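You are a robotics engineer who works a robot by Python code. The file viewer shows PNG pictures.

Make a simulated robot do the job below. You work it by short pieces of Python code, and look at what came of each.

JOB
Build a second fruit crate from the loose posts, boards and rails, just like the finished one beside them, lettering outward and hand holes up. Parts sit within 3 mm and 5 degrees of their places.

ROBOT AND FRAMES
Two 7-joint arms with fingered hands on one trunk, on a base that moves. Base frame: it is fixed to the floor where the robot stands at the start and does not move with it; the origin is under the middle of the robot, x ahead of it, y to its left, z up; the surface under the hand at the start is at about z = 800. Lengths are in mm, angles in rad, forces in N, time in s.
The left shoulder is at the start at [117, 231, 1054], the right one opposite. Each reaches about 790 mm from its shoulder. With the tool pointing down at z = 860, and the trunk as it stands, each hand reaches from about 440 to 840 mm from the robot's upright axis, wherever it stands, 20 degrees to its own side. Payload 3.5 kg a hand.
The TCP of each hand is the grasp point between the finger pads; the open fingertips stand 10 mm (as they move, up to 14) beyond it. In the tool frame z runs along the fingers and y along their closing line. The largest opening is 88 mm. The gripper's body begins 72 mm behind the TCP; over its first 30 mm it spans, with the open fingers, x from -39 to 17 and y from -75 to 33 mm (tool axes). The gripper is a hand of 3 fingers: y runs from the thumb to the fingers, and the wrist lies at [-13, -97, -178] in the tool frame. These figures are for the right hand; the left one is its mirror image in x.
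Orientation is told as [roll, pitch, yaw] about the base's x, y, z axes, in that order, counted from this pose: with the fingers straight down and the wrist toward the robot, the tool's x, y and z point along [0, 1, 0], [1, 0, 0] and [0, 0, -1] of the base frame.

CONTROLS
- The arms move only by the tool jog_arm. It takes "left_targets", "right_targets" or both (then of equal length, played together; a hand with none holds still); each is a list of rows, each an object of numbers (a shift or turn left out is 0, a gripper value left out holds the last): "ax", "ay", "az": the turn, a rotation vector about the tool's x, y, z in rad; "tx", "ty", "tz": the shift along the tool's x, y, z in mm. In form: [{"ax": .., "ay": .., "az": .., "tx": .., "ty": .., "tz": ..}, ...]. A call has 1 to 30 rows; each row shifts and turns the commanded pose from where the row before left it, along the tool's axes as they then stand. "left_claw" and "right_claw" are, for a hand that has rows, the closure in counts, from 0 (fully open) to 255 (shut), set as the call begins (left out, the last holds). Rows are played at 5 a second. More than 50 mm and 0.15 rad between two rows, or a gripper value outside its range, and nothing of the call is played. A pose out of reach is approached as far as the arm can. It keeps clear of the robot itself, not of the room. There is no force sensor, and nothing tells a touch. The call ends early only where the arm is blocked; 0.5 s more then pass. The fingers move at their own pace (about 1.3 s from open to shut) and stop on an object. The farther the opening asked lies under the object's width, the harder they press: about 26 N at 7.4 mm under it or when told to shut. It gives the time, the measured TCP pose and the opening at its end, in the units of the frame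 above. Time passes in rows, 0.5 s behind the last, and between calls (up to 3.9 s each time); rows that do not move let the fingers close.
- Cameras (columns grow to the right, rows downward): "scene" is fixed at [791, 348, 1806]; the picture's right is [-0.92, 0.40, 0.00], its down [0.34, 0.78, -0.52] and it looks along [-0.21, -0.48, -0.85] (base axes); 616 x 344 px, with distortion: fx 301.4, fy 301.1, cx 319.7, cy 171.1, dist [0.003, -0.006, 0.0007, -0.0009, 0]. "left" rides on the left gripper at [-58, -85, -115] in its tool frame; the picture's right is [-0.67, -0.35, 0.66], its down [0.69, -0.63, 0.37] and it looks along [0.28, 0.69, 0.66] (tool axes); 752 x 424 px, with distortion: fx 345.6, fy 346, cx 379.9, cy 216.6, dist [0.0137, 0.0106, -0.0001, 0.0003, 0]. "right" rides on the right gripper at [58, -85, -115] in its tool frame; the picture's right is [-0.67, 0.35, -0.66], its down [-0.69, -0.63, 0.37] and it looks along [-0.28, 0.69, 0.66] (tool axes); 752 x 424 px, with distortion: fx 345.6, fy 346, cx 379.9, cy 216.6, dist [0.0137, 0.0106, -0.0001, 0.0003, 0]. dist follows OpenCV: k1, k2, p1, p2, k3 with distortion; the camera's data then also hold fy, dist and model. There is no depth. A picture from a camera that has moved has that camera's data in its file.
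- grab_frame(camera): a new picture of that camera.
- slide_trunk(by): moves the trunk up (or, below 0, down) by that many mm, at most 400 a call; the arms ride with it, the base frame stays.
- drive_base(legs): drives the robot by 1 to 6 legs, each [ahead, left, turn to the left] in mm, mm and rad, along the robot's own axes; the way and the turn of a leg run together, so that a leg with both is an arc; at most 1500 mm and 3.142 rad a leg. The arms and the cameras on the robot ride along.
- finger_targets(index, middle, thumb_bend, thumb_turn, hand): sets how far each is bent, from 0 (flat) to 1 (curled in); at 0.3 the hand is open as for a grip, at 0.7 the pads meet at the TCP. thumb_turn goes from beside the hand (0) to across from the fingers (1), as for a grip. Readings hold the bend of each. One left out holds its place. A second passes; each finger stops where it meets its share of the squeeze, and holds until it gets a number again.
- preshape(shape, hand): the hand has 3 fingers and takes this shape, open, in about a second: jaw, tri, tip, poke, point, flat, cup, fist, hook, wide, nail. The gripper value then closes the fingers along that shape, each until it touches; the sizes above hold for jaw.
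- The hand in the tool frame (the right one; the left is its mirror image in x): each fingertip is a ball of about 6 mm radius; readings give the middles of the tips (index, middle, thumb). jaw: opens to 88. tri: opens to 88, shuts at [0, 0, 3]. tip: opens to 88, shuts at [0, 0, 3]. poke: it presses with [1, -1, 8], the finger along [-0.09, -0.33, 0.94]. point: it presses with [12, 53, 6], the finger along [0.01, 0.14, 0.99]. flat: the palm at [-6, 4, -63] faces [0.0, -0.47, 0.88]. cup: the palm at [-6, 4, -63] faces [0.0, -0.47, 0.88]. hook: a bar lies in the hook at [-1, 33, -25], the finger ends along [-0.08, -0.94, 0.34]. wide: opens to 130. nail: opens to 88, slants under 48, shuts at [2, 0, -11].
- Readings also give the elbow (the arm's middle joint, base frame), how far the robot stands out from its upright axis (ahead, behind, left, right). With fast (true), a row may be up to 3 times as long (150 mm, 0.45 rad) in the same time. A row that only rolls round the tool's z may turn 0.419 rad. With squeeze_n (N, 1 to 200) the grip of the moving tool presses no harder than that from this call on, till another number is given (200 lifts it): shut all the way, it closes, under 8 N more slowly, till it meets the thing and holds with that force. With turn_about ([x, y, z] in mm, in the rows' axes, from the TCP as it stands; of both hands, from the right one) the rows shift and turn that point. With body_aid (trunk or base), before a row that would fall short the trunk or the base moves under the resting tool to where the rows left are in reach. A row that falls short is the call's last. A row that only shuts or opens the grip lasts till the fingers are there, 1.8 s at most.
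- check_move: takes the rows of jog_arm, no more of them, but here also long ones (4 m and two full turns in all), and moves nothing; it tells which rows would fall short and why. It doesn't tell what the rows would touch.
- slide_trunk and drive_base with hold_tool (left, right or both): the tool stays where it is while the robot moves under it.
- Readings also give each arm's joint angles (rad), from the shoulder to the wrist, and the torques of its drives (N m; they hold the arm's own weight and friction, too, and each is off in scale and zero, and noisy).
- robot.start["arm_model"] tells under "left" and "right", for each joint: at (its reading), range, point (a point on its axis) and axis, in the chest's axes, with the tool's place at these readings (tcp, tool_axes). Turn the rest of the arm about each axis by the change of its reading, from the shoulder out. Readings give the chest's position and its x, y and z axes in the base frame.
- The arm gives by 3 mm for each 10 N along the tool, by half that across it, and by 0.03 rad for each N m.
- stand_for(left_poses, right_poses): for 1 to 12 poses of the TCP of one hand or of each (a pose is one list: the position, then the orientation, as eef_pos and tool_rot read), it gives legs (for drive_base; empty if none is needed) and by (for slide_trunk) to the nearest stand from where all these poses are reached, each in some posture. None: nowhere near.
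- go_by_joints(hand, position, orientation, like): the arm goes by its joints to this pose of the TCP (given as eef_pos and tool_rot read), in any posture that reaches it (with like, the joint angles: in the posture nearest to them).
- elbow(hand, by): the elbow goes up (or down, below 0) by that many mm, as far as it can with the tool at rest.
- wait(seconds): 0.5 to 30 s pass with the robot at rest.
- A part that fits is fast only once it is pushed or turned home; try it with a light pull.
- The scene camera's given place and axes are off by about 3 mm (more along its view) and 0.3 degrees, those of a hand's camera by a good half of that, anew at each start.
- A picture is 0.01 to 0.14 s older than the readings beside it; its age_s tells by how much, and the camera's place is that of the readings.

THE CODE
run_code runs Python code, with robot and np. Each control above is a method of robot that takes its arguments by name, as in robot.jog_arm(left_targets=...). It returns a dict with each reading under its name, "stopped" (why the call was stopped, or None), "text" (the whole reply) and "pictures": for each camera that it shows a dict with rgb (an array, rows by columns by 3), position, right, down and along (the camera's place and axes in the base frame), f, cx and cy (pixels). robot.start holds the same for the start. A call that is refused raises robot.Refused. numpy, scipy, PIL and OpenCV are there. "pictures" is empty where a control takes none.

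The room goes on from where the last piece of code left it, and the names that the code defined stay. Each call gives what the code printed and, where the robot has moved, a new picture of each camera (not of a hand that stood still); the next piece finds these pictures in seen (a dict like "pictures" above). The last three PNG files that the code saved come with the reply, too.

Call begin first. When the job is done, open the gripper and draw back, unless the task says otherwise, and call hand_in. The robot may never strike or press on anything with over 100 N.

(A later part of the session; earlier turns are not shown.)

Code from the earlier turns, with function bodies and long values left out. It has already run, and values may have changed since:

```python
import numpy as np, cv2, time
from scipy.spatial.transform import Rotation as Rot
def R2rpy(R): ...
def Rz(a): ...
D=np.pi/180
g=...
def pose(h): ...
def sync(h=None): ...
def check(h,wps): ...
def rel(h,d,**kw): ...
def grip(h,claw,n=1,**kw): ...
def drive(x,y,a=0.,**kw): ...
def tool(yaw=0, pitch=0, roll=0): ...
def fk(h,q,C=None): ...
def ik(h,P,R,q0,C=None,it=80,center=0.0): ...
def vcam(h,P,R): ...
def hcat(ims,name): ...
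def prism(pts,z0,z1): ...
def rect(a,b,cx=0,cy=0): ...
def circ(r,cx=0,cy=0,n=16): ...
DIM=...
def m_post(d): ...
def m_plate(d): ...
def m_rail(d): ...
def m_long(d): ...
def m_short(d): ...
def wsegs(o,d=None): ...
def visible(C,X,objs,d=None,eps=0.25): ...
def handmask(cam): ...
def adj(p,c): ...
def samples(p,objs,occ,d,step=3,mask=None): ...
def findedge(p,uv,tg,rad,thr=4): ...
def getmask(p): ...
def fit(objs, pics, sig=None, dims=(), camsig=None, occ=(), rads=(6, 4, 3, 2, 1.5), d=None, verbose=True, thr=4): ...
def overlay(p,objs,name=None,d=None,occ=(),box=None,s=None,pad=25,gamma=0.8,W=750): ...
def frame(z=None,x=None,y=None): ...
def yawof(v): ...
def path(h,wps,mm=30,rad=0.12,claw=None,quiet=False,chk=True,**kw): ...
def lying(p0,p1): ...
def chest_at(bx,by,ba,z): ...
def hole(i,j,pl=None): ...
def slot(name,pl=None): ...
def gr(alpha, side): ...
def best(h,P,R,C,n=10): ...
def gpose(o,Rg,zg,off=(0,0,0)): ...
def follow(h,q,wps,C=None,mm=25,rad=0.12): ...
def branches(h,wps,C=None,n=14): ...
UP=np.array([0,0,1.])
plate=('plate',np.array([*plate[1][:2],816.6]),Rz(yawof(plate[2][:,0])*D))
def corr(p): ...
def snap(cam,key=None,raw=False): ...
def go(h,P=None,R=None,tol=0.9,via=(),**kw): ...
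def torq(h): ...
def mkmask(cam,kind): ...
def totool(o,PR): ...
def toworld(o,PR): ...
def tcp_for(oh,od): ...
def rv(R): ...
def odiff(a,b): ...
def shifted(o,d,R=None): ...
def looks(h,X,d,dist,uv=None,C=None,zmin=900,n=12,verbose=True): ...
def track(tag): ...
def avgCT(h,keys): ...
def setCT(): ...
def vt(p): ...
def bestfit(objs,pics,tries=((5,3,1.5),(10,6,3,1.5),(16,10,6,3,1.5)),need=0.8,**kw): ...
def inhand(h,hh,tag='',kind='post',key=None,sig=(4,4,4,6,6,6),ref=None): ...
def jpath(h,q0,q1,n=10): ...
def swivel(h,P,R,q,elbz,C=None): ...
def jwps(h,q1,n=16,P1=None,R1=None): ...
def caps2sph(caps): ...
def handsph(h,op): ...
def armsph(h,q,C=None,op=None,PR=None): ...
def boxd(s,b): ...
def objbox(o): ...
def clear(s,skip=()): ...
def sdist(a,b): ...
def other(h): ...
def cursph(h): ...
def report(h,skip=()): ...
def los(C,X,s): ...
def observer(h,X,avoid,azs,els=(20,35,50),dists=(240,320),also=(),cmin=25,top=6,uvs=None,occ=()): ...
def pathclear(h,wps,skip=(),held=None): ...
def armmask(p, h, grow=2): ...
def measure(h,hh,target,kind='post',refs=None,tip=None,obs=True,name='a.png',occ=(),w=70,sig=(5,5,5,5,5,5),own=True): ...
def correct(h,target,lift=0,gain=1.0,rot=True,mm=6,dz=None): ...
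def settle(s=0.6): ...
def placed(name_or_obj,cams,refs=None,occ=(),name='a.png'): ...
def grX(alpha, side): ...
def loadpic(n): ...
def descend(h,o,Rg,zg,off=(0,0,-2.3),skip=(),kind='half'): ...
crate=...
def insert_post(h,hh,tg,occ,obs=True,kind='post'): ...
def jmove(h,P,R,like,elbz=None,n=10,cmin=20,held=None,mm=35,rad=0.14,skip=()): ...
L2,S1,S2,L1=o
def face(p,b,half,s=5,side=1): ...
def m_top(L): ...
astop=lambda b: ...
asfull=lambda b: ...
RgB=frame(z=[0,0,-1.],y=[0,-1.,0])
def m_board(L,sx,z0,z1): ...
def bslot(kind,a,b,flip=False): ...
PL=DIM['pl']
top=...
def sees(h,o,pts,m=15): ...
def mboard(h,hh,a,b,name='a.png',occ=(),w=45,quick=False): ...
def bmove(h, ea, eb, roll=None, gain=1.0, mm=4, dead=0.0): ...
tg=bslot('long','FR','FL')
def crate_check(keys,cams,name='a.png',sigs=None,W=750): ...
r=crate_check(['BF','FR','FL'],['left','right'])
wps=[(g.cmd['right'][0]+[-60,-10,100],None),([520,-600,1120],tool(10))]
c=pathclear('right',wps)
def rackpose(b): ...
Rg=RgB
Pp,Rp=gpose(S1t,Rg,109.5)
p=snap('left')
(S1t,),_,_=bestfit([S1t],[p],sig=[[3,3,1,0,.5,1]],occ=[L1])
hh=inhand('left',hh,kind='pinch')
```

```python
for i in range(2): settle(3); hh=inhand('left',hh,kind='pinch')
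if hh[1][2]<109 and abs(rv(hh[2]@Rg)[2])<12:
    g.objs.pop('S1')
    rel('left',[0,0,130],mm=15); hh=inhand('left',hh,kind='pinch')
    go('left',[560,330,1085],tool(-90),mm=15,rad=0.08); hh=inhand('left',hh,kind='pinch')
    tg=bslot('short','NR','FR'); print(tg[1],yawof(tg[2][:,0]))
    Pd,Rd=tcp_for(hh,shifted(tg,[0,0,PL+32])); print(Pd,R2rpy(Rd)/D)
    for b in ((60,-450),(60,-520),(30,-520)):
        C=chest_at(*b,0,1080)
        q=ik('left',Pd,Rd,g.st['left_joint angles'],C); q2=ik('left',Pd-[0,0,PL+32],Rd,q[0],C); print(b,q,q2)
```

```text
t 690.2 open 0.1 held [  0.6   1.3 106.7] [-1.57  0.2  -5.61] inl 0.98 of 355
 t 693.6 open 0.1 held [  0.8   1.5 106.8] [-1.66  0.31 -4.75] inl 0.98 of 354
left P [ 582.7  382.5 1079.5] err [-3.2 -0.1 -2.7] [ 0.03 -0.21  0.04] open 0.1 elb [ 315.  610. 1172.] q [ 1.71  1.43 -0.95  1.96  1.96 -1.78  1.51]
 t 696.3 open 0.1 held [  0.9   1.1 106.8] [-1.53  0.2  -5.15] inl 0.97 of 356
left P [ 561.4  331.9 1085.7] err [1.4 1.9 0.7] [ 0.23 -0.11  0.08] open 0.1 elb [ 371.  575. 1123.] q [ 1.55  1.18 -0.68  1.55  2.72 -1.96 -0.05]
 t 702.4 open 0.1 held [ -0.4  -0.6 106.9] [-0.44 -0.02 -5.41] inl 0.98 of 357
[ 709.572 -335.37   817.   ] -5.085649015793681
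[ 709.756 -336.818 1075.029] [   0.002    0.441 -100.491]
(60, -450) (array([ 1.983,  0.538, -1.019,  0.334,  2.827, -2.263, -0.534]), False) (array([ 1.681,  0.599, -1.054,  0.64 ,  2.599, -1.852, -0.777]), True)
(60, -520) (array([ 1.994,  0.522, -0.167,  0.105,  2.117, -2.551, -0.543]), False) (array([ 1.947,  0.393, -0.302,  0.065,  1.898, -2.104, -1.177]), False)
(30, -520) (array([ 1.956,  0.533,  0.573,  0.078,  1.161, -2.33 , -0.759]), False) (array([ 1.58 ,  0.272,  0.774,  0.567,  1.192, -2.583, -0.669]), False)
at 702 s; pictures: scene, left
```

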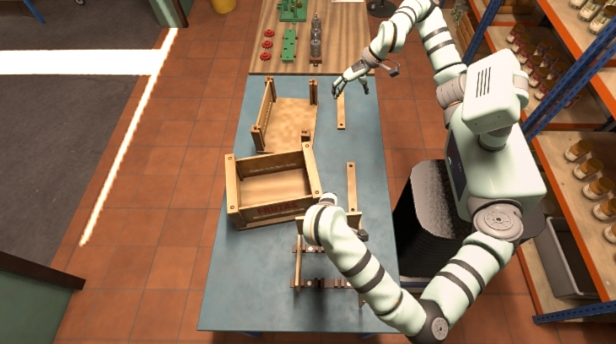

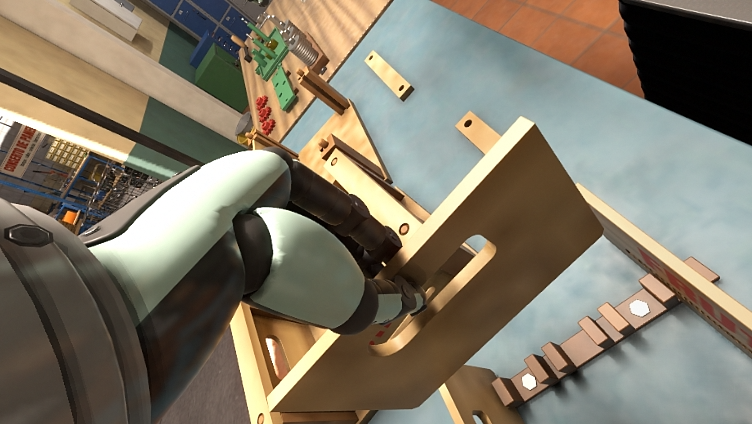

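```python
def chest_at(bx,by,ba,z):
    x=np.interp(z,[913,1038,1080,1198,1370],[120,61,43,3,-10]); pit=np.interp(z,[913,1038,1080,1198,1370],[26,16.5,13.1,5.2,0])*D
    R=Rz(ba*D); return np.array([bx,by,0])+R@[x,0,z], R@Rot.from_euler('y',pit).as_matrix()
q0=np.array(g.st['left_joint angles'])
for ba,bx in ((0,80),(-15,55),(-25,35),(-35,25)):
  for by in (-350,-430,-510):
    for cz in (1080,1140):
        C=chest_at(bx,by,ba,cz); q,ok=ik('left',Pd,Rd,q0,C,center=0.1); q2,ok2=ik('left',Pd-[0,0,PL+32],Rd,q,C,center=0.1)
        if ok and ok2: print(ba,bx,by,cz,q.round(2),q2.round(2),fk('left',q2,C)[2][3].round(0),clear(armsph('left',q2,C,op=8)))
```

```text
0 80 -430 1080 [ 1.87  0.49 -0.54  0.52  2.47 -2.36 -0.32] [ 1.49  0.48 -0.48  0.83  2.2  -2.1  -0.49] [ 477. -155. 1030.] (np.float64(57.58093549343434), 'NR')
0 80 -430 1140 [ 1.77  0.38 -0.47  0.31  2.25 -2.24 -0.59] [ 1.45  0.33 -0.4   0.5   1.98 -1.99 -0.79] [ 458. -192. 1090.] (np.float64(57.58092244357162), 'NR')
0 80 -510 1080 [ 1.83  0.65 -0.6   0.54  2.66 -2.49 -0.32] [ 1.44  0.64 -0.5   0.84  2.34 -2.18 -0.54] [ 467. -187. 1033.] (np.float64(57.580934974003284), 'NR')
0 80 -510 1140 [ 1.71  0.53 -0.47  0.37  2.38 -2.39 -0.56] [ 1.39  0.47 -0.37  0.53  2.07 -2.12 -0.81] [ 453. -228. 1087.] (np.float64(57.58093092595888), 'NR')
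-15 55 -350 1080 [ 1.72  0.79 -0.63  0.85  2.52 -2.19 -0.18] [ 1.35  0.74 -0.52  1.06  2.23 -1.94 -0.37] [ 506. -100. 1020.] (np.float64(57.58093537833304), 'NR')
-15 55 -350 1140 [ 1.55  0.7  -0.58  0.79  2.36 -2.1  -0.34] [ 1.25  0.6  -0.48  0.86  2.07 -1.88 -0.58] [ 483. -123. 1060.] (np.float64(57.58093543153704), 'NR')
-15 55 -430 1080 [ 1.65  0.98 -0.66  0.93  2.68 -2.25 -0.21] [ 1.27  0.92 -0.51  1.12  2.37 -1.99 -0.44] [ 492. -124. 1023.] (np.float64(57.58093505270553), 'NR')
-15 55 -430 1140 [ 1.48  0.88 -0.6   0.88  2.51 -2.17 -0.36] [ 1.16  0.76 -0.45  0.94  2.2  -1.95 -0.61] [ 473. -148. 1057.] (np.float64(57.58093528826613), 'NR')
-15 55 -510 1080 [ 1.62  1.13 -0.7   0.89  2.83 -2.37 -0.27] [ 1.19  1.06 -0.48  1.09  2.5  -2.07 -0.53] [ 474. -162. 1031.] (np.float64(57.58093440530092), 'NR')
-15 55 -510 1140 [ 1.43  1.02 -0.6   0.85  2.65 -2.28 -0.42] [ 1.1   0.89 -0.41  0.92  2.31 -2.05 -0.68] [ 461. -187. 1063.] (np.float64(57.580934888582405), 'NR')
-25 35 -350 1080 [ 1.59  1.08 -0.63  1.    2.6  -2.16 -0.16] [ 1.19  1.01 -0.46  1.18  2.31 -1.89 -0.37] [ 510.  -92. 1022.] (np.float64(56.2603031579351), 'NL')
-25 35 -350 1140 [ 1.41  0.98 -0.57  0.96  2.45 -2.07 -0.29] [ 1.09  0.85 -0.43  1.02  2.16 -1.85 -0.54] [ 490. -111. 1054.] (np.float64(57.58093536775145), 'NR')
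-25 35 -430 1080 [ 1.52  1.25 -0.63  1.03  2.75 -2.24 -0.22] [ 1.07  1.17 -0.4   1.21  2.45 -1.94 -0.47] [ 491. -121. 1029.] (np.float64(57.58093467074944), 'NR')
-25 35 -430 1140 [ 1.32  1.14 -0.55  1.    2.59 -2.14 -0.35] [ 0.97  1.   -0.37  1.06  2.28 -1.92 -0.6 ] [ 476. -140. 1057.] (np.float64(57.58093506465994), 'NR')
-25 35 -510 1140 [ 1.25  1.27 -0.53  0.94  2.73 -2.26 -0.42] [ 0.88  1.11 -0.29  1.    2.39 -2.02 -0.7 ] [ 461. -185. 1064.] (np.float64(57.58093442395213), 'NR')
-35 25 -350 1080 [ 1.39  1.37 -0.54  1.14  2.69 -2.13 -0.16] [ 0.92  1.27 -0.31  1.31  2.4  -1.82 -0.41] [ 513.  -85. 1030.] (np.float64(57.580934686810494), 'NR')
-35 25 -350 1140 [ 1.19  1.27 -0.48  1.13  2.54 -2.02 -0.29] [ 0.84  1.1  -0.31  1.18  2.25 -1.79 -0.53] [ 497.  -98. 1056.] (np.float64(57.580935123376946), 'NR')
-35 25 -430 1140 [ 1.05  1.42 -0.41  1.12  2.69 -2.08 -0.38] [ 0.67  1.22 -0.19  1.18  2.37 -1.85 -0.62] [ 478. -133. 1062.] (np.float64(57.580934446660024), 'NR')
-35 25 -510 1140 [ 0.9   1.52 -0.3   1.02  2.82 -2.22 -0.46] [ 0.53  1.28 -0.03  1.09  2.47 -1.99 -0.71] [ 461. -184. 1067.] (np.float64(57.58093355049054), 'NR')
at 702 s; pictures: none, as the robot has not moved
```

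```python
rel('left',[0,0,10],mm=10,quiet=True)
drive(30,-370,0); drive(52,-370,-15*D)
hh=inhand('left',hh,kind='pinch'); report('left'); report('right')
Pd,Rd=tcp_for(hh,shifted(tg,[0,0,PL+30])); sync('left')
wps=[(Pd+[0,0,18],Rd),(Pd,Rd)]
print(check('left',wps+[(Pd-[0,0,PL+30],Rd)])[:150])
c=pathclear('left',wps,held=hh)
def board_view(h,hh,tg,a,b,azs,els=(20,30,40),dists=(200,250,310),n=12):
    o_=other(h); Pf,Rf=tcp_for(hh,tg); q=ik(h,Pf,Rf,g.st[h+'_joint angles'])[0]; av=np.vstack([armsph(h,q),cursph(h)])
    g.objs['tmp']=shifted(tg,[0,0,PL+25]); g.objs['tmp2']=tg
    uvs=[(240,170),(200,230),(160,290),(290,130)]
    if o_=='left': uvs=[(761-u,v) for u,v in uvs]
    try: ob=observer(o_,top(a),cursph(h),azs=azs,els=els,dists=dists,uvs=uvs,cmin=35,also=[top(b)],top=0)
    finally: g.objs.pop('tmp'); g.objs.pop('tmp2')
    cand=[x for x in ob if sees(o_,x,[top(a),top(b),top(a)-40*UP,top(b)-40*UP,top(a)+40*UP,top(b)+40*UP]) and sdist(armsph(o_,x['q']),av)>35]
    cand.sort(key=lambda x:x['dist']/10+x['ang']/5-min(x['c'],60)/5)
    for i,x in enumerate(cand[:n]): print(i,x['az'],x['el'],x['dist'],round(x['ang']),round(x['c']),x['P'].round(0),x['q'].round(2),vcam(o_,x['P'],x['R'])['position'].round(0))
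    return cand
if c and c>8:
    go('left',Pd,Rd,via=wps[:1],mm=15,rad=0.05); hh=inhand('left',hh,kind='pinch')
    cand=board_view('left',hh,tg,'NR','FR',azs=(8,15,25))
```

```text
base [  27.584 -362.647   -0.009]
base [  52.699 -364.668   -0.257]
 t 710.8 open 0.9 held [ -1.2  -2.  106.7] [ 0.28 -0.46 -5.68] inl 0.99 of 360
left clear 133 (NR), other arm 338
right clear 163 (shafts), other arm 338
every row is in reach
left fingertips at the last pose, as now bent (base frame): [[503.0, -600.0, 921.0], [515.0, -607.0, 921.0], [516.0, -590.0, 921
path clear 16 (FR), other arm 340
left P [ 709.8 -334.9 1071. ] err [ 0.2  2.  -1.9] [ 0.05  0.41 -0.04] open 0.9 elb [ 506. -113. 1131.] q [ 1.71  0.88 -0.75  0.9   2.61 -2.1  -0.26]
 t 715.6 open 0.9 held [ -1.2  -2.2 106.7] [ 0.36 -0.52 -5.68] inl 0.98 of 360
0 15 40 200 17 56 [ 574. -407.  960.] [ 2.03  0.63 -1.55  1.9   1.25 -1.33  2.21] [ 469. -367. 1065.]
1 8 40 200 18 56 [ 563. -401.  958.] [ 2.09  0.57 -1.59  1.92  1.33 -1.46  2.46] [ 465. -349. 1065.]
2 8 40 200 8 45 [ 557. -400.  953.] [ 2.1   0.56 -1.57  1.82  1.5  -1.38  2.04] [ 465. -349. 1065.]
3 15 40 200 14 45 [ 567. -407.  954.] [ 2.05  0.6  -1.54  1.8   1.47 -1.28  1.83] [ 469. -367. 1065.]
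4 25 40 200 29 65 [ 600. -412.  973.] [ 1.89  0.7  -1.48  1.91  0.95 -1.18  2.18] [ 478. -392. 1065.]
5 25 40 200 22 53 [ 591. -414.  962.] [ 1.95  0.68 -1.5   1.84  1.22 -1.12  1.84] [ 478. -392. 1065.]
6 15 40 200 30 69 [ 582. -408.  969.] [ 1.97  0.62 -1.54  1.97  1.06 -1.48  2.59] [ 469. -367. 1065.]
7 15 30 200 29 58 [ 566. -406.  941.] [ 1.89  0.63 -1.54  2.03  0.96 -1.46  2.55] [ 450. -372. 1036.]
8 15 30 200 19 47 [ 560. -404.  933.] [ 1.92  0.63 -1.53  1.96  1.12 -1.33  2.19] [ 450. -372. 1036.]
9 8 40 250 8 69 [ 519. -406.  985.] [ 2.19  0.63 -1.55  1.97  1.6  -1.43  2.13] [ 428. -354. 1097.]
10 8 30 200 26 54 [ 574. -404.  969.] [ 2.06  0.55 -1.6   1.96  1.11 -1.56  2.24] [ 446. -351. 1036.]
11 8 30 200 18 45 [ 550. -395.  932.] [ 1.97  0.57 -1.56  1.98  1.19 -1.48  2.43] [ 446. -351. 1036.]
at 716 s; pictures: scene, right, left
```

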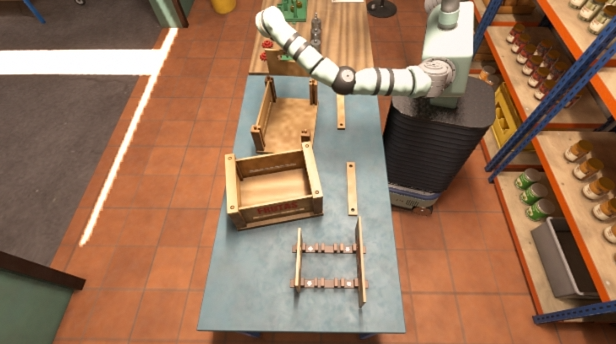

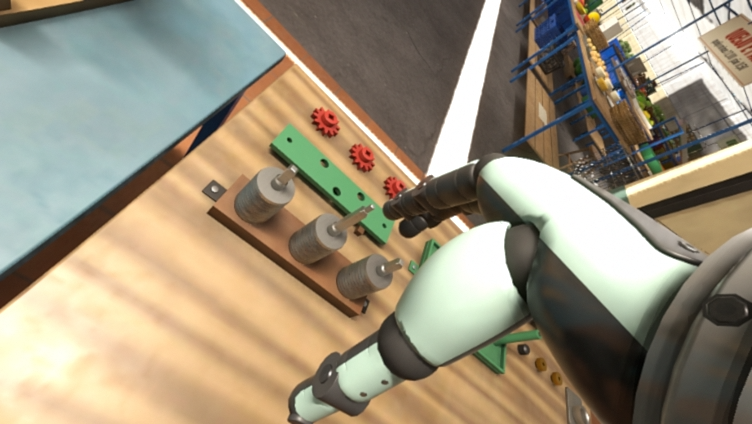

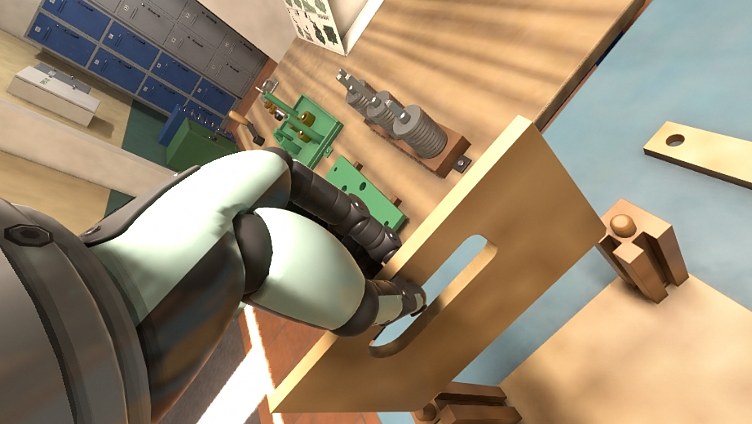

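```python
def goview(h,o,pre,hh):
    sync(h); wps=[(o['P']+pre,o['R']),(o['P'],o['R'])]
    g.objs['tmp']=toworld(hh,pose(other(h)))
    try: c=pathclear(h,wps)
    finally: g.objs.pop('tmp')
    if not c or c<25: raise RuntimeError('too close')
    path(h,wps,mm=30); report(h); settle(1)
goview('right',cand[0],[-50,-30,100],hh)
hh=mboard('left',hh,'NR','FR',occ=[crate],w=36)
```

```text
path clear 56 (NR), other arm 113
right P [ 576.6 -406.5  958.5] err [ 2.6  0.8 -1.6] [-0.13 -0.09  0.08] open 81.3 elb [ 358. -708. 1196.] q [ 2.08  0.62 -1.61  1.9   1.25 -1.28  2.24]
right clear 54 (NR), other arm 114
t 722.4 NR (along,across,up) [ 2.77 -0.32 28.13] FR [ 2.77  0.56 27.74] rot [-1.26  0.13  0.32] inl 0.98 [(674, 735), (726, 853)] open 1.2
at 722 s; pictures: scene, right, a.png
```

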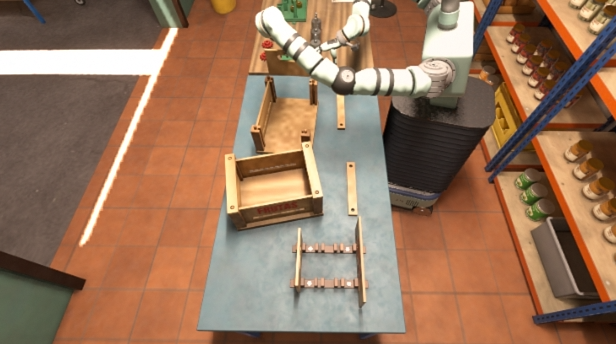

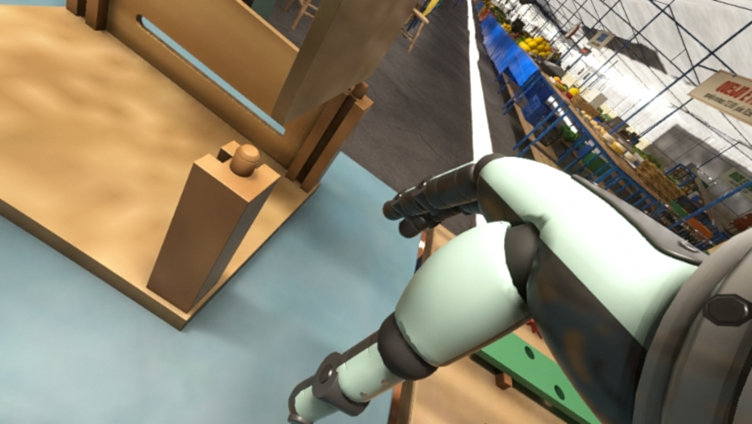

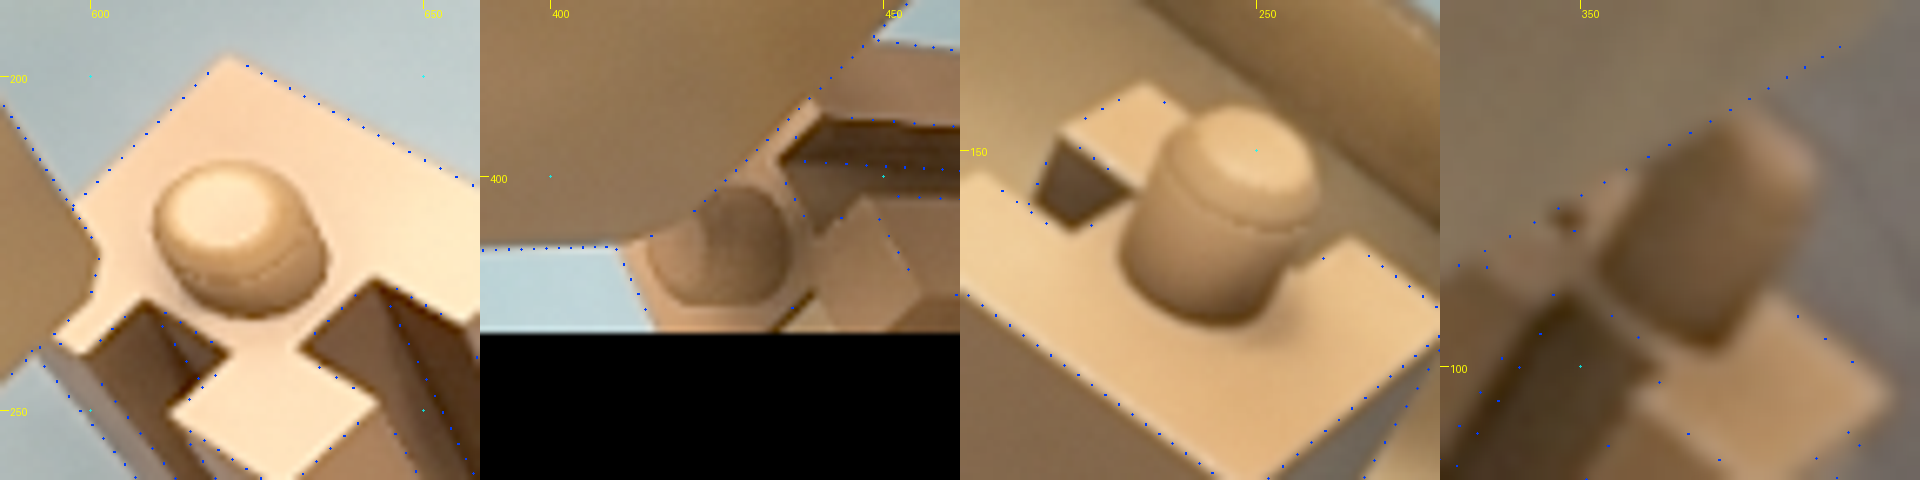

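```python
lib16=r'''
def enter(h,hh,a,b,bias=0.0,maxit=16,first=True):
    M=lambda hh,nm=None: mboard(h,hh,a,b,occ=[crate],name=nm,w=36)
    if first:
        bmove(h,(0,0,19),(0,0,23),roll=0); hh=M(hh)
        if abs(g.E[0,0])>1.5: bmove(h,(0,0,19),(0,0,23)); hh=M(hh)
        bmove(h,(0,0,3),(0,bias,8.5)); hh=M(hh)
    for k in range(maxit):
        A,B=g.E
        if A[2]<-1.5 and B[2]<-1.5 and abs(B[1])<2 and abs(A[1])<2: print('both in'); return hh,True
        if A[2]>-1.5 or abs(A[1])>2.2:
            if A[2]<1.2: bmove(h,(0,None,4),(0,None,9),mm=2)
            elif abs(A[1])<0.55 and abs(A[0])<1.5 and abs(B[1])<2.5 and B[2]-A[2]>3.5: rel(h,[0,0,-(A[2]+3)],mm=3,quiet=True,chk=False); settle(0.5)
            else: bmove(h,(0,0,3),(0,bias,8.5),gain=0.8,mm=2)
        else:
            if B[2]<1.0: bmove(h,(0,None,-4),(0,None,3.5),mm=2)
            elif abs(B[1]-bias)<0.55 and abs(A[0])<1.8: rel(h,[0,0,-(B[2]+3)],mm=3,quiet=True,chk=False); settle(0.5)
            else: bmove(h,(0,0,-4),(0,bias,2.7),gain=0.75,mm=2)
        hh=M(hh,'a.png')
    return hh,False
'''
open('lib16.py','w').write(lib16); exec(lib16)
hh,ok=enter('left',hh,'NR','FR',maxit=10)
```

```text
t 726.4 NR (along,across,up) [-4.39 -0.26 21.33] FR [-4.41  1.39 19.19] rot [1.27 0.78 0.59] inl 0.97 [(671, 735), (737, 865)] open 0.5
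t 729.9 NR (along,across,up) [ 2.24 -2.83 18.17] FR [ 2.07 -1.75 25.45] rot [ 0.59 -2.61  0.4 ] inl 0.98 [(678, 753), (745, 863)] open 0.8
t 734.0 NR (along,across,up) [ 5.16  0.53 -0.43] FR [ 4.69  2.74 11.59] rot [ 1.13 -4.32  0.84] inl 0.98 [(681, 762), (724, 863)] open 0.1
t 737.2 NR (along,across,up) [-2.92 -1.57  6.61] FR [-2.94  0.56  7.75] rot [-0.17 -0.41  0.76] inl 0.97 [(655, 731), (743, 861)] open 0.8
t 740.2 NR (along,across,up) [-0.24  0.53  3.09] FR [-0.31 -0.23  7.84] rot [-0.08 -1.71 -0.28] inl 0.96 [(672, 750), (728, 854)] open 0.8
t 743.7 NR (along,across,up) [ 2.18  0.92 -4.8 ] FR [1.95 0.3  3.62] rot [ 0.59 -3.03 -0.21] inl 0.97 [(678, 751), (720, 848)] open 0.0
t 746.8 NR (along,across,up) [ 0.5   0.21 -4.09] FR [ 0.37 -0.1   2.39] rot [ 0.86 -2.33 -0.09] inl 0.97 [(671, 739), (715, 842)] open 0.0
t 750.0 NR (along,across,up) [ 0.09  0.6  -9.45] FR [-0.04  0.27 -3.02] rot [ 0.87 -2.31 -0.1 ] inl 0.96 [(659, 734), (712, 831)] open 0.0
both in
at 750 s; pictures: scene, left, a.png
```

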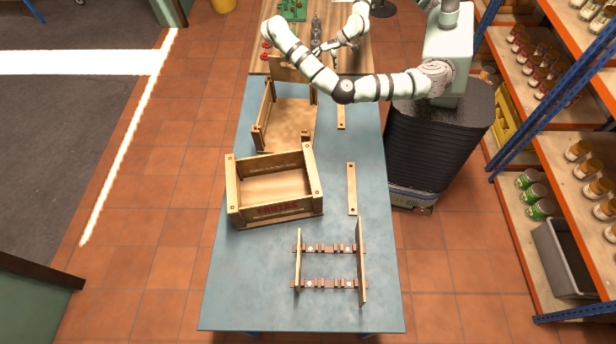

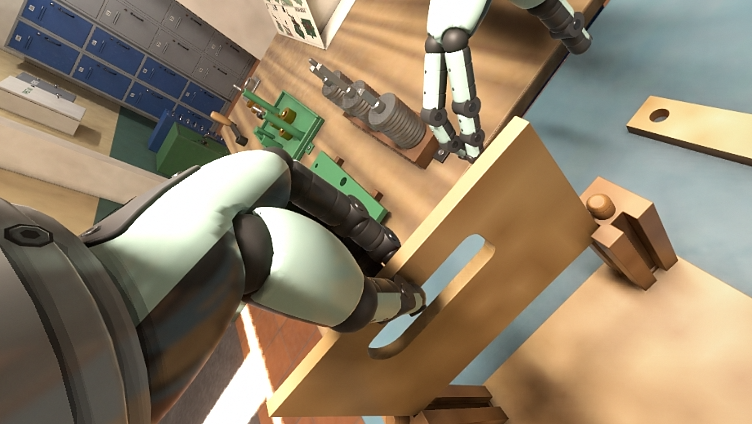

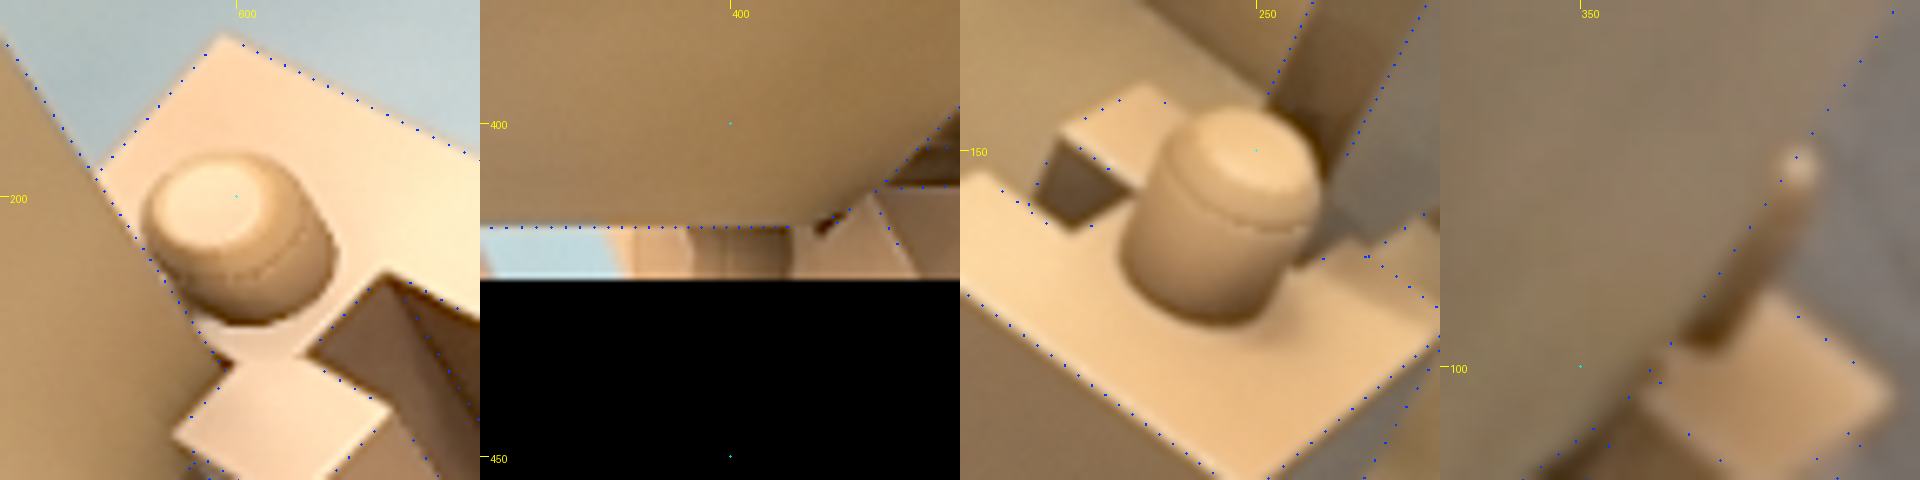

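```python
def slide(h,hh,a,b):
    M=lambda hh,nm=None: mboard(h,hh,a,b,occ=[crate],name=nm,w=36)
    T0=torq(h)
    bmove(h,(0,0,-14),(0,0,-13),roll=0,mm=2.5); hh=M(hh); print(torq(h)-T0)
    for z in (-30,-55,-85,-110):
        if abs(g.E[0,2]-g.E[1,2])>7 or np.abs(torq(h)-T0)[4:6].max()>0.7: print('uneven or force'); return hh,False
        if z>-60: bmove(h,(0,0,z),(0,0,z),roll=0,gain=0.7,mm=4); zt=g.cmd[h][0][2]; zz=z
        else: rel(h,[0,0,z-zz],mm=5,quiet=True,chk=False); settle(0.5); zz=z
        hh=M(hh); print(torq(h)-T0)
    rel(h,[0,0,-10],mm=2.5,quiet=True,chk=False); settle(0.5)
    hh=M(hh,'a.png'); print(torq(h)-T0); report(h)
    return hh,True
hh,ok=slide('left',hh,'NR','FR')
```

```text
t 753.7 NR (along,across,up) [ -0.93   0.05 -12.42] FR [ -0.94  -0.29 -14.56] rot [ 0.02  0.77 -0.12] inl 0.96 [(650, 726), (672, 817)] open 1.6
[-0.15  0.11 -0.5   0.16 -0.03 -0.05  0.12]
t 757.5 NR (along,across,up) [  0.61   0.71 -31.3 ] FR [  0.55   0.6  -27.08] rot [-0.35 -1.52 -0.04] inl 0.97 [(657, 728), (652, 790)] open 0.0
[-0.25  0.12 -0.12 -0.15  0.    0.    0.01]
t 761.9 NR (along,across,up) [  0.57  -0.13 -56.48] FR [  0.57   0.81 -55.78] rot [ 0.27 -0.25  0.34] inl 0.96 [(636, 719), (583, 726)] open 0.0
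[-0.37  0.28 -0.44 -0.27 -0.03 -0.08  0.07]
t 766.0 NR (along,across,up) [  0.72   1.12 -85.95] FR [  0.71  -0.09 -86.09] rot [ 0.34  0.05 -0.43] inl 0.98 [(589, 655), (543, 644)] open 0.0
[ 0.08  0.36 -0.17  0.47  0.    0.    0.06]
t 770.0 NR (along,across,up) [  -0.35    3.54 -109.62] FR [  -0.36    2.37 -111.08] rot [ 1.56  0.52 -0.43] inl 0.85 [(582, 667), (512, 630)] open 0.0
[-0.11  0.16 -0.02  0.63 -0.02 -0.05  0.04]
t 773.6 NR (along,across,up) [   0.55    1.22 -117.96] FR [   0.55    0.05 -117.85] rot [ 0.13 -0.04 -0.42] inl 0.96 [(652, 750), (524, 622)] open 0.0
[-2.45 -0.17 -1.53  0.31 -0.32 -0.39  0.  ]
left clear 55 (NR), other arm 65
at 774 s; pictures: scene, left, a.png
```

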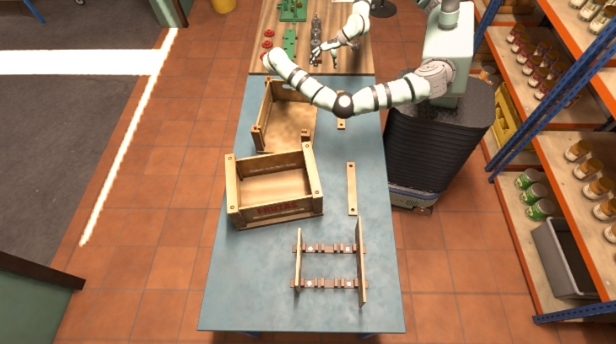

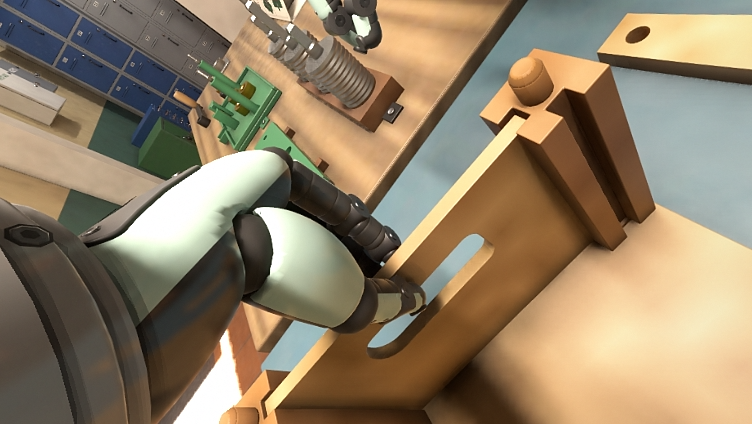

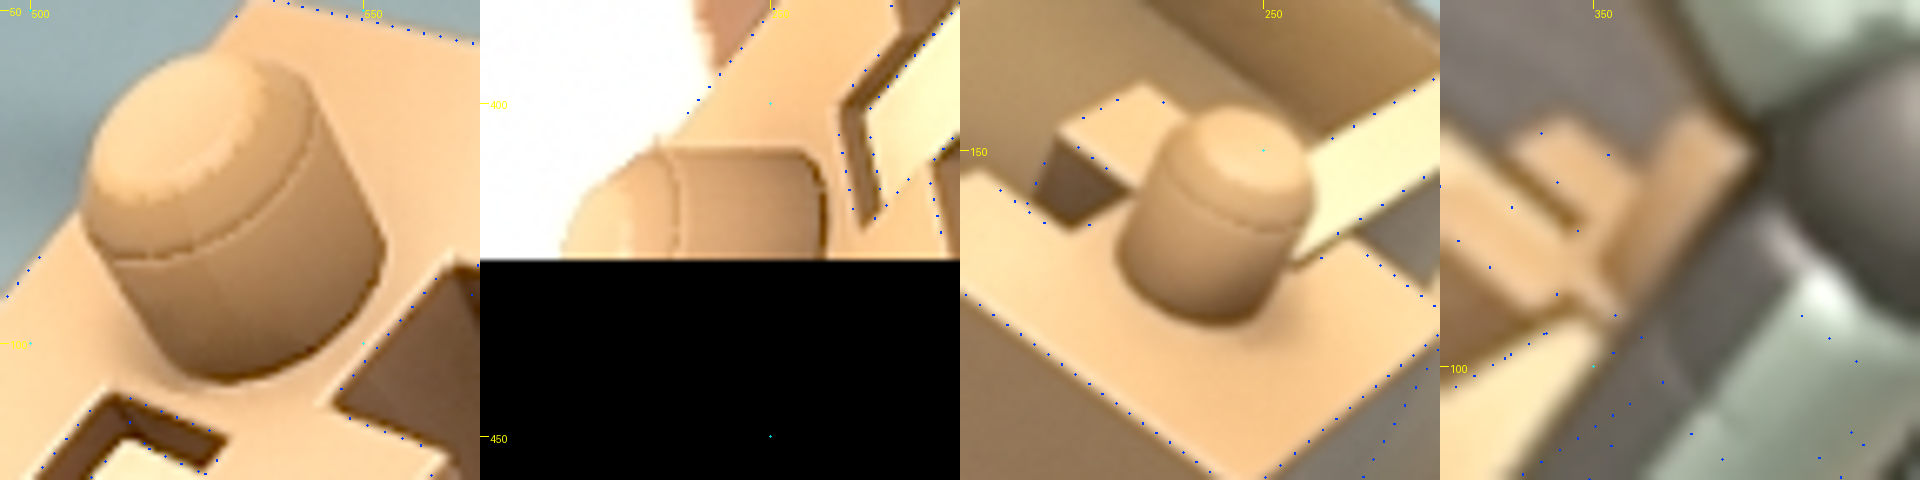

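```python
rel('left',[0,0,1],mm=1,quiet=True,chk=False)
grip('left',140)
rel('left',[0,0,110],mm=15); settle(0.5)
g.objs['BR']=bslot('short','NR','FR')
r=crate_check(['BR','BF','FR','NR'],['left','right'])
for k in ('BR','BF'): print(k,'top',r[k][1][2]+DIM['Bh'])
print('post tops',[r[k][1][2]+PL for k in ('FR','NR')])
```

```text
left open 38.8 tips [[-4.8, 26.1, 3.8], [9.5, 25.7, 2.8], [-0.4, -27.5, 1.9]] bend [0.51, 0.52, 0.53, 1.0]
left P [ 708.8 -336.8 1034.5] err [ 1.2 -0.9 -0.2] [-0.07  0.13 -0.02] open 39.0 elb [ 508. -113. 1111.] q [ 1.63  0.86 -0.73  0.94  2.57 -2.08 -0.3 ]
BR [-0.01  0.33  1.46] [ 0.13  0.08 -0.35]
BF [-1.42  0.12  2.39] [-0.31  0.3  -0.11]
FR [-0.2  -0.28  0.82] [0.15 0.01 0.22]
NR [-0.18 -0.08  0.87] [ 0.07 -0.05  1.06]
[(405, 452), (754, 885)] cams [ 0.7  0.2 -2.2 -0.1 -0.   0.1 -0.2 -0.9 -0.9  0.   0.   0. ]
BR top 934.7608977595817
BF top 934.051560687005
post tops [np.float64(936.6030779420673), np.float64(936.6605973384826)]
at 780 s; pictures: scene, left, a.png
```

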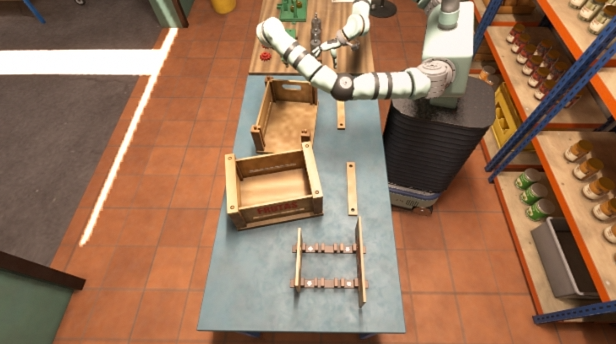

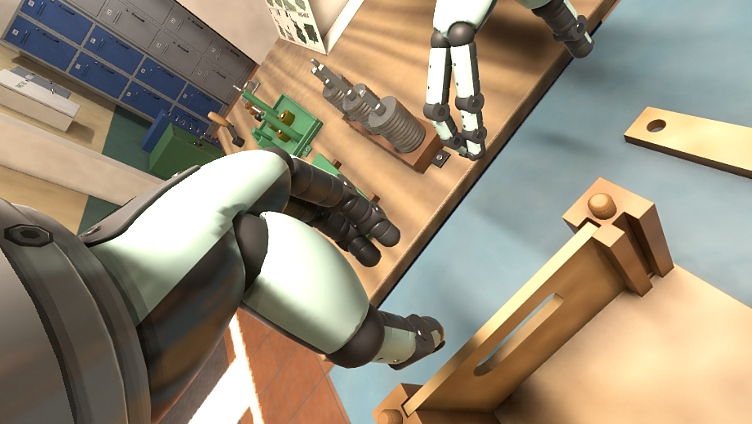

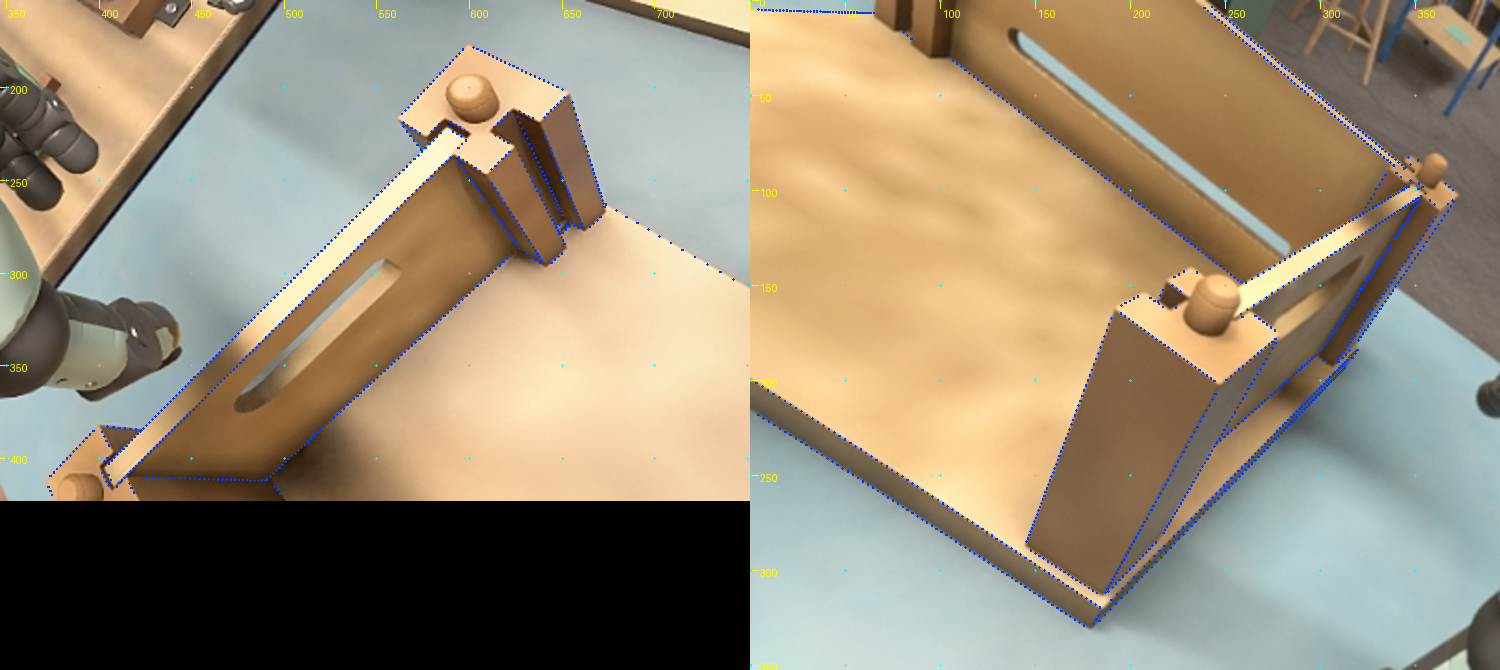

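View /workdir/runs/start0/lib4.py

```text
     1	
     2	from scipy.optimize import least_squares
     3	from scipy.ndimage import map_coordinates, gaussian_filter
     4	def poly(pts,z): 
     5	    pts=[np.array([p[0],p[1],z],float) for p in pts]; return [(pts[i],pts[(i+1)%len(pts)]) for i in range(len(pts))]
     6	def prism(pts,z0,z1): return poly(pts,z0)+poly(pts,z1)+[(np.array([p[0],p[1],z0],float),np.array([p[0],p[1],z1],float)) for p in pts]
     7	def rect(a,b,cx=0,cy=0): return [(cx-a,cy-b),(cx+a,cy-b),(cx+a,cy+b),(cx-a,cy+b)]
     8	def circ(r,cx=0,cy=0,n=16): return [(cx+r*np.cos(t),cy+r*np.sin(t)) for t in np.arange(n)*2*np.pi/n]
     9	DIM=dict(pw=32.,pl=120.,gw=10.,gd=8.,tw=19.,tl=14.,tc=2.,tcl=3.,pegr=6.,pegl=14.,
    10	         bl=304.,bw=224.,bt=15.,hx=134.,hy=94.,hw=20.,rl=222.,rw=32.,rt=14.,rh=94.,rr=7.,
    11	         Ll=250.,Sl=170.,Bh=118.,Bt=8.)
    12	def m_post(d):
    13	    a=d['pw']/2;w=d['gw']/2;i=a-d['gd'];L=d['pl'];t=d['tw']/2
    14	    sec=[(-a,-a),(a,-a),(a,-w),(i,-w),(i,w),(a,w),(a,a),(w,a),(w,i),(-w,i),(-w,a),(-a,a)]
    15	    s=prism(sec,0,L)+prism(rect(t,t),-d['tl']+d['tcl'],0)+poly(rect(t-d['tc'],t-d['tc']),-d['tl'])
    16	    b=[([-a,-a,0],[i,i,L]),([i-1,-a,0],[a,-w,L]),([-a,i-1,0],[-w,a,L]),([w,w,0],[a,a,L]),([-t,-t,-d['tl']+d['tcl']],[t,t,0]),([-t+2,-t+2,-d['tl']],[t-2,t-2,0]),([-6,-6,L],[6,6,L+d['pegl']])]
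    17	    return s,b
    18	def m_plate(d):
    19	    s=prism(rect(d['bl']/2,d['bw']/2),-d['bt'],0)
    20	    for i in (-1,1):
    21	        for j in (-1,1): s+=poly(rect(d['hw']/2,d['hw']/2,i*d['hx'],j*d['hy']),0)
    22	    return s,[([-d['bl']/2,-d['bw']/2,-d['bt']],[d['bl']/2,d['bw']/2,0])]
    23	def m_rail(d):
    24	    s=prism(rect(d['rl']/2,d['rw']/2),0,d['rt'])
    25	    for i in (-1,1): s+=poly(circ(d['rr'],i*d['rh'],0),d['rt'])+poly(circ(d['rr'],i*d['rh'],0),0)
    26	    return s,[([-d['rl']/2,-d['rw']/2,0],[d['rl']/2,d['rw']/2,d['rt']])]
    27	def m_long(d): return prism(rect(d['Ll']/2,d['Bt']/2),0,d['Bh']),[([-d['Ll']/2,-d['Bt']/2,0],[d['Ll']/2,d['Bt']/2,d['Bh']])]
    28	def m_short(d): return prism(rect(d['Sl']/2,d['Bt']/2),0,d['Bh']),[([-d['Sl']/2,-d['Bt']/2,0],[d['Sl']/2,d['Bt']/2,d['Bh']])]
    29	MOD=dict(post=m_post,plate=m_plate,rail=m_rail,long=m_long,short=m_short)
    30	def wsegs(o,d=None):
    31	    s,b=MOD[o[0]](d or DIM); return np.array(s)@o[2].T+o[1]
    32	def visible(C,X,objs,d=None,eps=0.25):
    33	    vis=np.ones(len(X),bool)
    34	    for o in objs:
    35	        c=(C-o[1])@o[2]; x=(X-o[1])@o[2]; v=x-c; v=np.where(np.abs(v)<1e-9,1e-9,v)
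    36	        for lo,hi in MOD[o[0]](d or DIM)[1]:
    37	            t0=(np.array(lo)+eps-c)/v; t1=(np.array(hi)-eps-c)/v
    38	            tn=np.minimum(t0,t1).max(1); tf=np.maximum(t0,t1).min(1)
    39	            vis&=~((tn<tf)&(tn<1)&(tf>0))
    40	    return vis
    41	HM=[(380,205),(400,185),(475,156),(495,150),(535,160),(600,185),(660,225),(700,250),(752,222),(752,424),(570,424),(530,322),(435,368),(415,378),(365,412),(315,424),(286,424),(286,395),(312,368),(330,345),(376,322),(392,295),(410,262),(445,236),(420,240),(400,240),(395,222),(382,220)]
    42	def handmask(cam):
    43	    m=np.zeros((424,752),np.uint8); pts=np.array(HM)
    44	    if cam=='left': pts=np.c_[761-pts[:,0],pts[:,1]]
    45	    cv2.fillPoly(m,[pts.astype(np.int32)],1)
    46	    if cam=='left': m[200:,:20]=1
    47	    return cv2.dilate(m,np.ones((7,7),np.uint8))>0
    48	def adj(p,c):
    49	    q=dict(p); q['position']=p['position']+c[:3]; M=Rot.from_rotvec(c[3:]*D).as_matrix()
    50	    for k in ('right','down','along'): q[k]=M@p[k]
    51	    return q
    52	def samples(p,objs,occ,d,step=3,mask=None):
    53	    out=[]
    54	    for oi,o in enumerate(objs):
    55	        S=wsegs(o,d); uv=proj(p,S); L=np.nan_to_num(np.linalg.norm(uv[:,1]-uv[:,0],axis=1),nan=200)
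    56	        for si in range(len(S)):
    57	            n=max(1,int(min(L[si],400)/step)); 
    58	            if L[si]<1.0: continue
    59	            for t in (np.arange(n)+.5)/n:
    60	                if L[si]>8 and min(t,1-t)*L[si]<2: continue
    61	                out.append((oi,si,t,*(S[si,0]*(1-t)+S[si,1]*t),*unit(S[si,1]-S[si,0])))
    62	    out=np.array(out); X=out[:,3:6]; uv=proj(p,X); H,W=p['rgb'].shape[:2]
    63	    ok=np.isfinite(uv).all(1); uv=np.nan_to_num(uv); ok&=(uv[:,0]>3)&(uv[:,0]<W-4)&(uv[:,1]>3)&(uv[:,1]<H-4)
    64	    ok&=visible(p['position'],X,list(objs)+list(occ),d)
    65	    if mask is not None: ok&=~mask[np.clip(uv[:,1],0,H-1).astype(int),np.clip(uv[:,0],0,W-1).astype(int)]
    66	    out=out[ok]; uv=uv[ok]; tg=proj(p,out[:,3:6]+0.3*out[:,6:9])-uv; tg/=np.linalg.norm(tg,axis=1,keepdims=True)+1e-9
    67	    return out,uv,tg
    68	def findedge(p,uv,tg,rad,thr=4):
    69	    if 'sm' not in p: p['sm']=gaussian_filter(p['rgb'].astype(np.float32),(0.6,0.6,0))
    70	    n=np.c_[-tg[:,1],tg[:,0]]; s=np.arange(-rad-1,rad+1.01,0.25)
    71	    prof=0
    72	    for k in (-1,0,1):
    73	        q=uv[:,None]+s[None,:,None]*n[:,None]+k*tg[:,None]
    74	        prof=prof+np.stack([map_coordinates(p['sm'][...,c],[q[...,1],q[...,0]],order=1,mode='nearest') for c in range(3)],-1)/3
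    75	    gr=np.linalg.norm(prof[:,4:]-prof[:,:-4],axis=-1); s=s[2:-2]; gr=gaussian_filter(gr,(0,1.2))
    76	    pk=np.zeros_like(gr,bool); pk[:,1:-1]=(gr[:,1:-1]>=gr[:,:-2])&(gr[:,1:-1]>gr[:,2:])
    77	    sc=np.where(pk&(gr>thr),np.minimum(gr,40)**0.6*np.exp(-0.5*(s/(0.7*rad))**2),0); i=sc.argmax(1); ok=sc.max(1)>0; i=np.clip(i,1,len(s)-2); r=np.arange(len(i))
    78	    a,b,c=gr[r,i-1],gr[r,i],gr[r,i+1]; off=s[i]+0.25*np.clip(0.5*(a-c)/(a-2*b+c-1e-9),-1,1)
    79	    return uv+off[:,None]*n,n,ok,np.minimum(b/25,1)
    80	def getmask(p):
    81	    if 'mask' in p: return p['mask']
    82	    return handmask(p['cam']) if p.get('cam') in ('left','right') else None
    83	def fit(objs,pics,sig=None,dims=(),camsig=None,occ=(),rads=(6,4,3,2,1.5),d=None,verbose=True,thr=4,mount=None):
    84	    # objs: list of (kind,P,R); sig: per object 6 priors (W axes, mm / deg), 0 = fixed
    85	    d0=dict(d or DIM); n=len(objs); sig=np.array([[30,30,30,20,20,20]]*n if sig is None else sig,float).reshape(n,6)
    86	    cs=np.zeros((len(pics),6)) if camsig is None else np.broadcast_to(np.array(camsig,float),(len(pics),6))
    87	    S=np.r_[sig.ravel(),np.full(len(dims),5.),cs.ravel(),np.zeros(6) if mount is None else mount]; fr=S>0; x=np.zeros(len(S))
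    88	    CR=[camR(p) for p in pics]
    89	    def un(x):
    90	        o=[(k,P+x[6*i:6*i+3],Rot.from_rotvec(x[6*i+3:6*i+6]*D).as_matrix()@R) for i,(k,P,R) in enumerate(objs)]
    91	        dd=dict(d0)
    92	        for j,k in enumerate(dims): dd[k]+=x[6*n+j]
    93	        c=x[6*n+len(dims):-6].reshape(-1,6); m=x[-6:]
    94	        return o,dd,[adj(p,c[j]+np.r_[m[:3]@CR[j],m[3:]@CR[j]]) if (cs[j].any() or mount is not None) else p for j,p in enumerate(pics)]
    95	    for p in pics:
    96	        if 'sm' not in p: p['sm']=gaussian_filter(p['rgb'].astype(np.float32),(0.6,0.6,0))
    97	    for rad in rads:
    98	        o,dd,ps=un(x); data=[]
    99	        off=np.cumsum([0]+[len(wsegs(oo,dd)) for oo in o])
   100	        for p in ps:
   101	            sm,uv,tg=samples(p,o,occ,dd,mask=getmask(p))
   102	            if len(sm)==0: data.append(None); continue
   103	            q,nn,ok,w=findedge(p,uv,tg,rad,thr)
   104	            data.append(((off[sm[:,0].astype(int)]+sm[:,1].astype(int))[ok],sm[ok,2],q[ok],nn[ok],w[ok],len(ok)))
   105	        c=max(0.4,rad/4)
   106	        def raw(y):
   107	            xx=x.copy(); xx[fr]=y; o,dd,ps=un(xx); A=np.concatenate([wsegs(oo,dd) for oo in o]); r=[]
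   108	            for p,da in zip(ps,data):
   109	                if da is None: r.append(np.zeros(0)); continue
   110	                i,t,q,nn,w,_=da; X=A[i,0]*(1-t[:,None])+A[i,1]*t[:,None]
   111	                r.append(np.nan_to_num(((proj(p,X)-q)*nn).sum(1)))
   112	            return r
   113	        W=np.concatenate([da[4] for da in data if da is not None])
   114	        def res(y):
   115	            r=np.concatenate(raw(y)); r=np.sign(r)*c*np.sqrt(np.log1p((r/c)**2))
   116	            return np.r_[r*W/0.8,y/S[fr]]
   117	        sol=least_squares(res,x[fr],method='lm',max_nfev=12*(fr.sum()+1),diff_step=None); x[fr]=sol.x
   118	    o,dd,ps=un(x); r=raw(sol.x)
   119	    try: sd=np.zeros(len(S)); sd[fr]=np.sqrt(np.diag(np.linalg.inv(sol.jac.T@sol.jac)))
   120	    except Exception: sd=S
   121	    if verbose:
   122	        print('fit inl',[('%d/%d'%((np.abs(a)<0.7).sum(),da[5]) if da else '-') for a,da in zip(r,data)],{k:float(round(dd[k],2)) for k in dims})
   123	        for i,oo in enumerate(o): print('  ',oo[0],oo[1].round(2),'d',x[6*i:6*i+6].round(2),'sd',sd[6*i:6*i+6].round(2))
   124	        if cs.any(): print('   cams',x[6*n+len(dims):-6].reshape(-1,6).round(2).tolist())
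   125	        if mount is not None: print('   mount',x[-6:].round(3),'sd',sd[-6:].round(3))
   126	    g.x=x; g.sd=sd; g.inl=[((np.abs(a)<0.7).sum(),da[5] if da else 0) for a,da in zip(r,data)]
   127	    return o,dd,ps
   128	def overlay(p,objs,name=None,d=None,occ=(),box=None,s=None,pad=25,gamma=0.8,W=750):
   129	    sm,uv,tg=samples(p,objs,occ,d or DIM,step=2.5)
   130	    H_,W_=p['rgb'].shape[:2]
   131	    if box is None: box=(max(0,int(uv[:,0].min()-pad)),max(0,int(uv[:,1].min()-pad)),min(W_,int(uv[:,0].max()+pad)),min(H_,int(uv[:,1].max()+pad)))
   132	    s=s or min(8,W/max(box[2]-box[0],box[3]-box[1]))
   133	    im=crop(p,box,s=s,gamma=gamma,grid=50); dr=ImageDraw.Draw(im)
   134	    for u,v in uv:
   135	        c,r=(u-box[0]+.5)*s,(v-box[1]+.5)*s; dr.ellipse([c-.8,r-.8,c+.8,r+.8],fill=(0,60,255))
   136	    if name: im.save(name)
   137	    return im
   138	def frame(z=None,x=None,y=None):
   139	    if y is None: z=unit(z); x=unit(np.asarray(x)-z*np.dot(x,z)); y=np.cross(z,x)
   140	    elif x is None: z=unit(z); y=unit(np.asarray(y)-z*np.dot(y,z)); x=np.cross(y,z)
   141	    else: x=unit(x); y=unit(np.asarray(y)-x*np.dot(y,x)); z=np.cross(x,y)
   142	    return np.stack([x,y,z],1)
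   143	def yawof(v): return np.arctan2(v[1],v[0])/D
   144	
```

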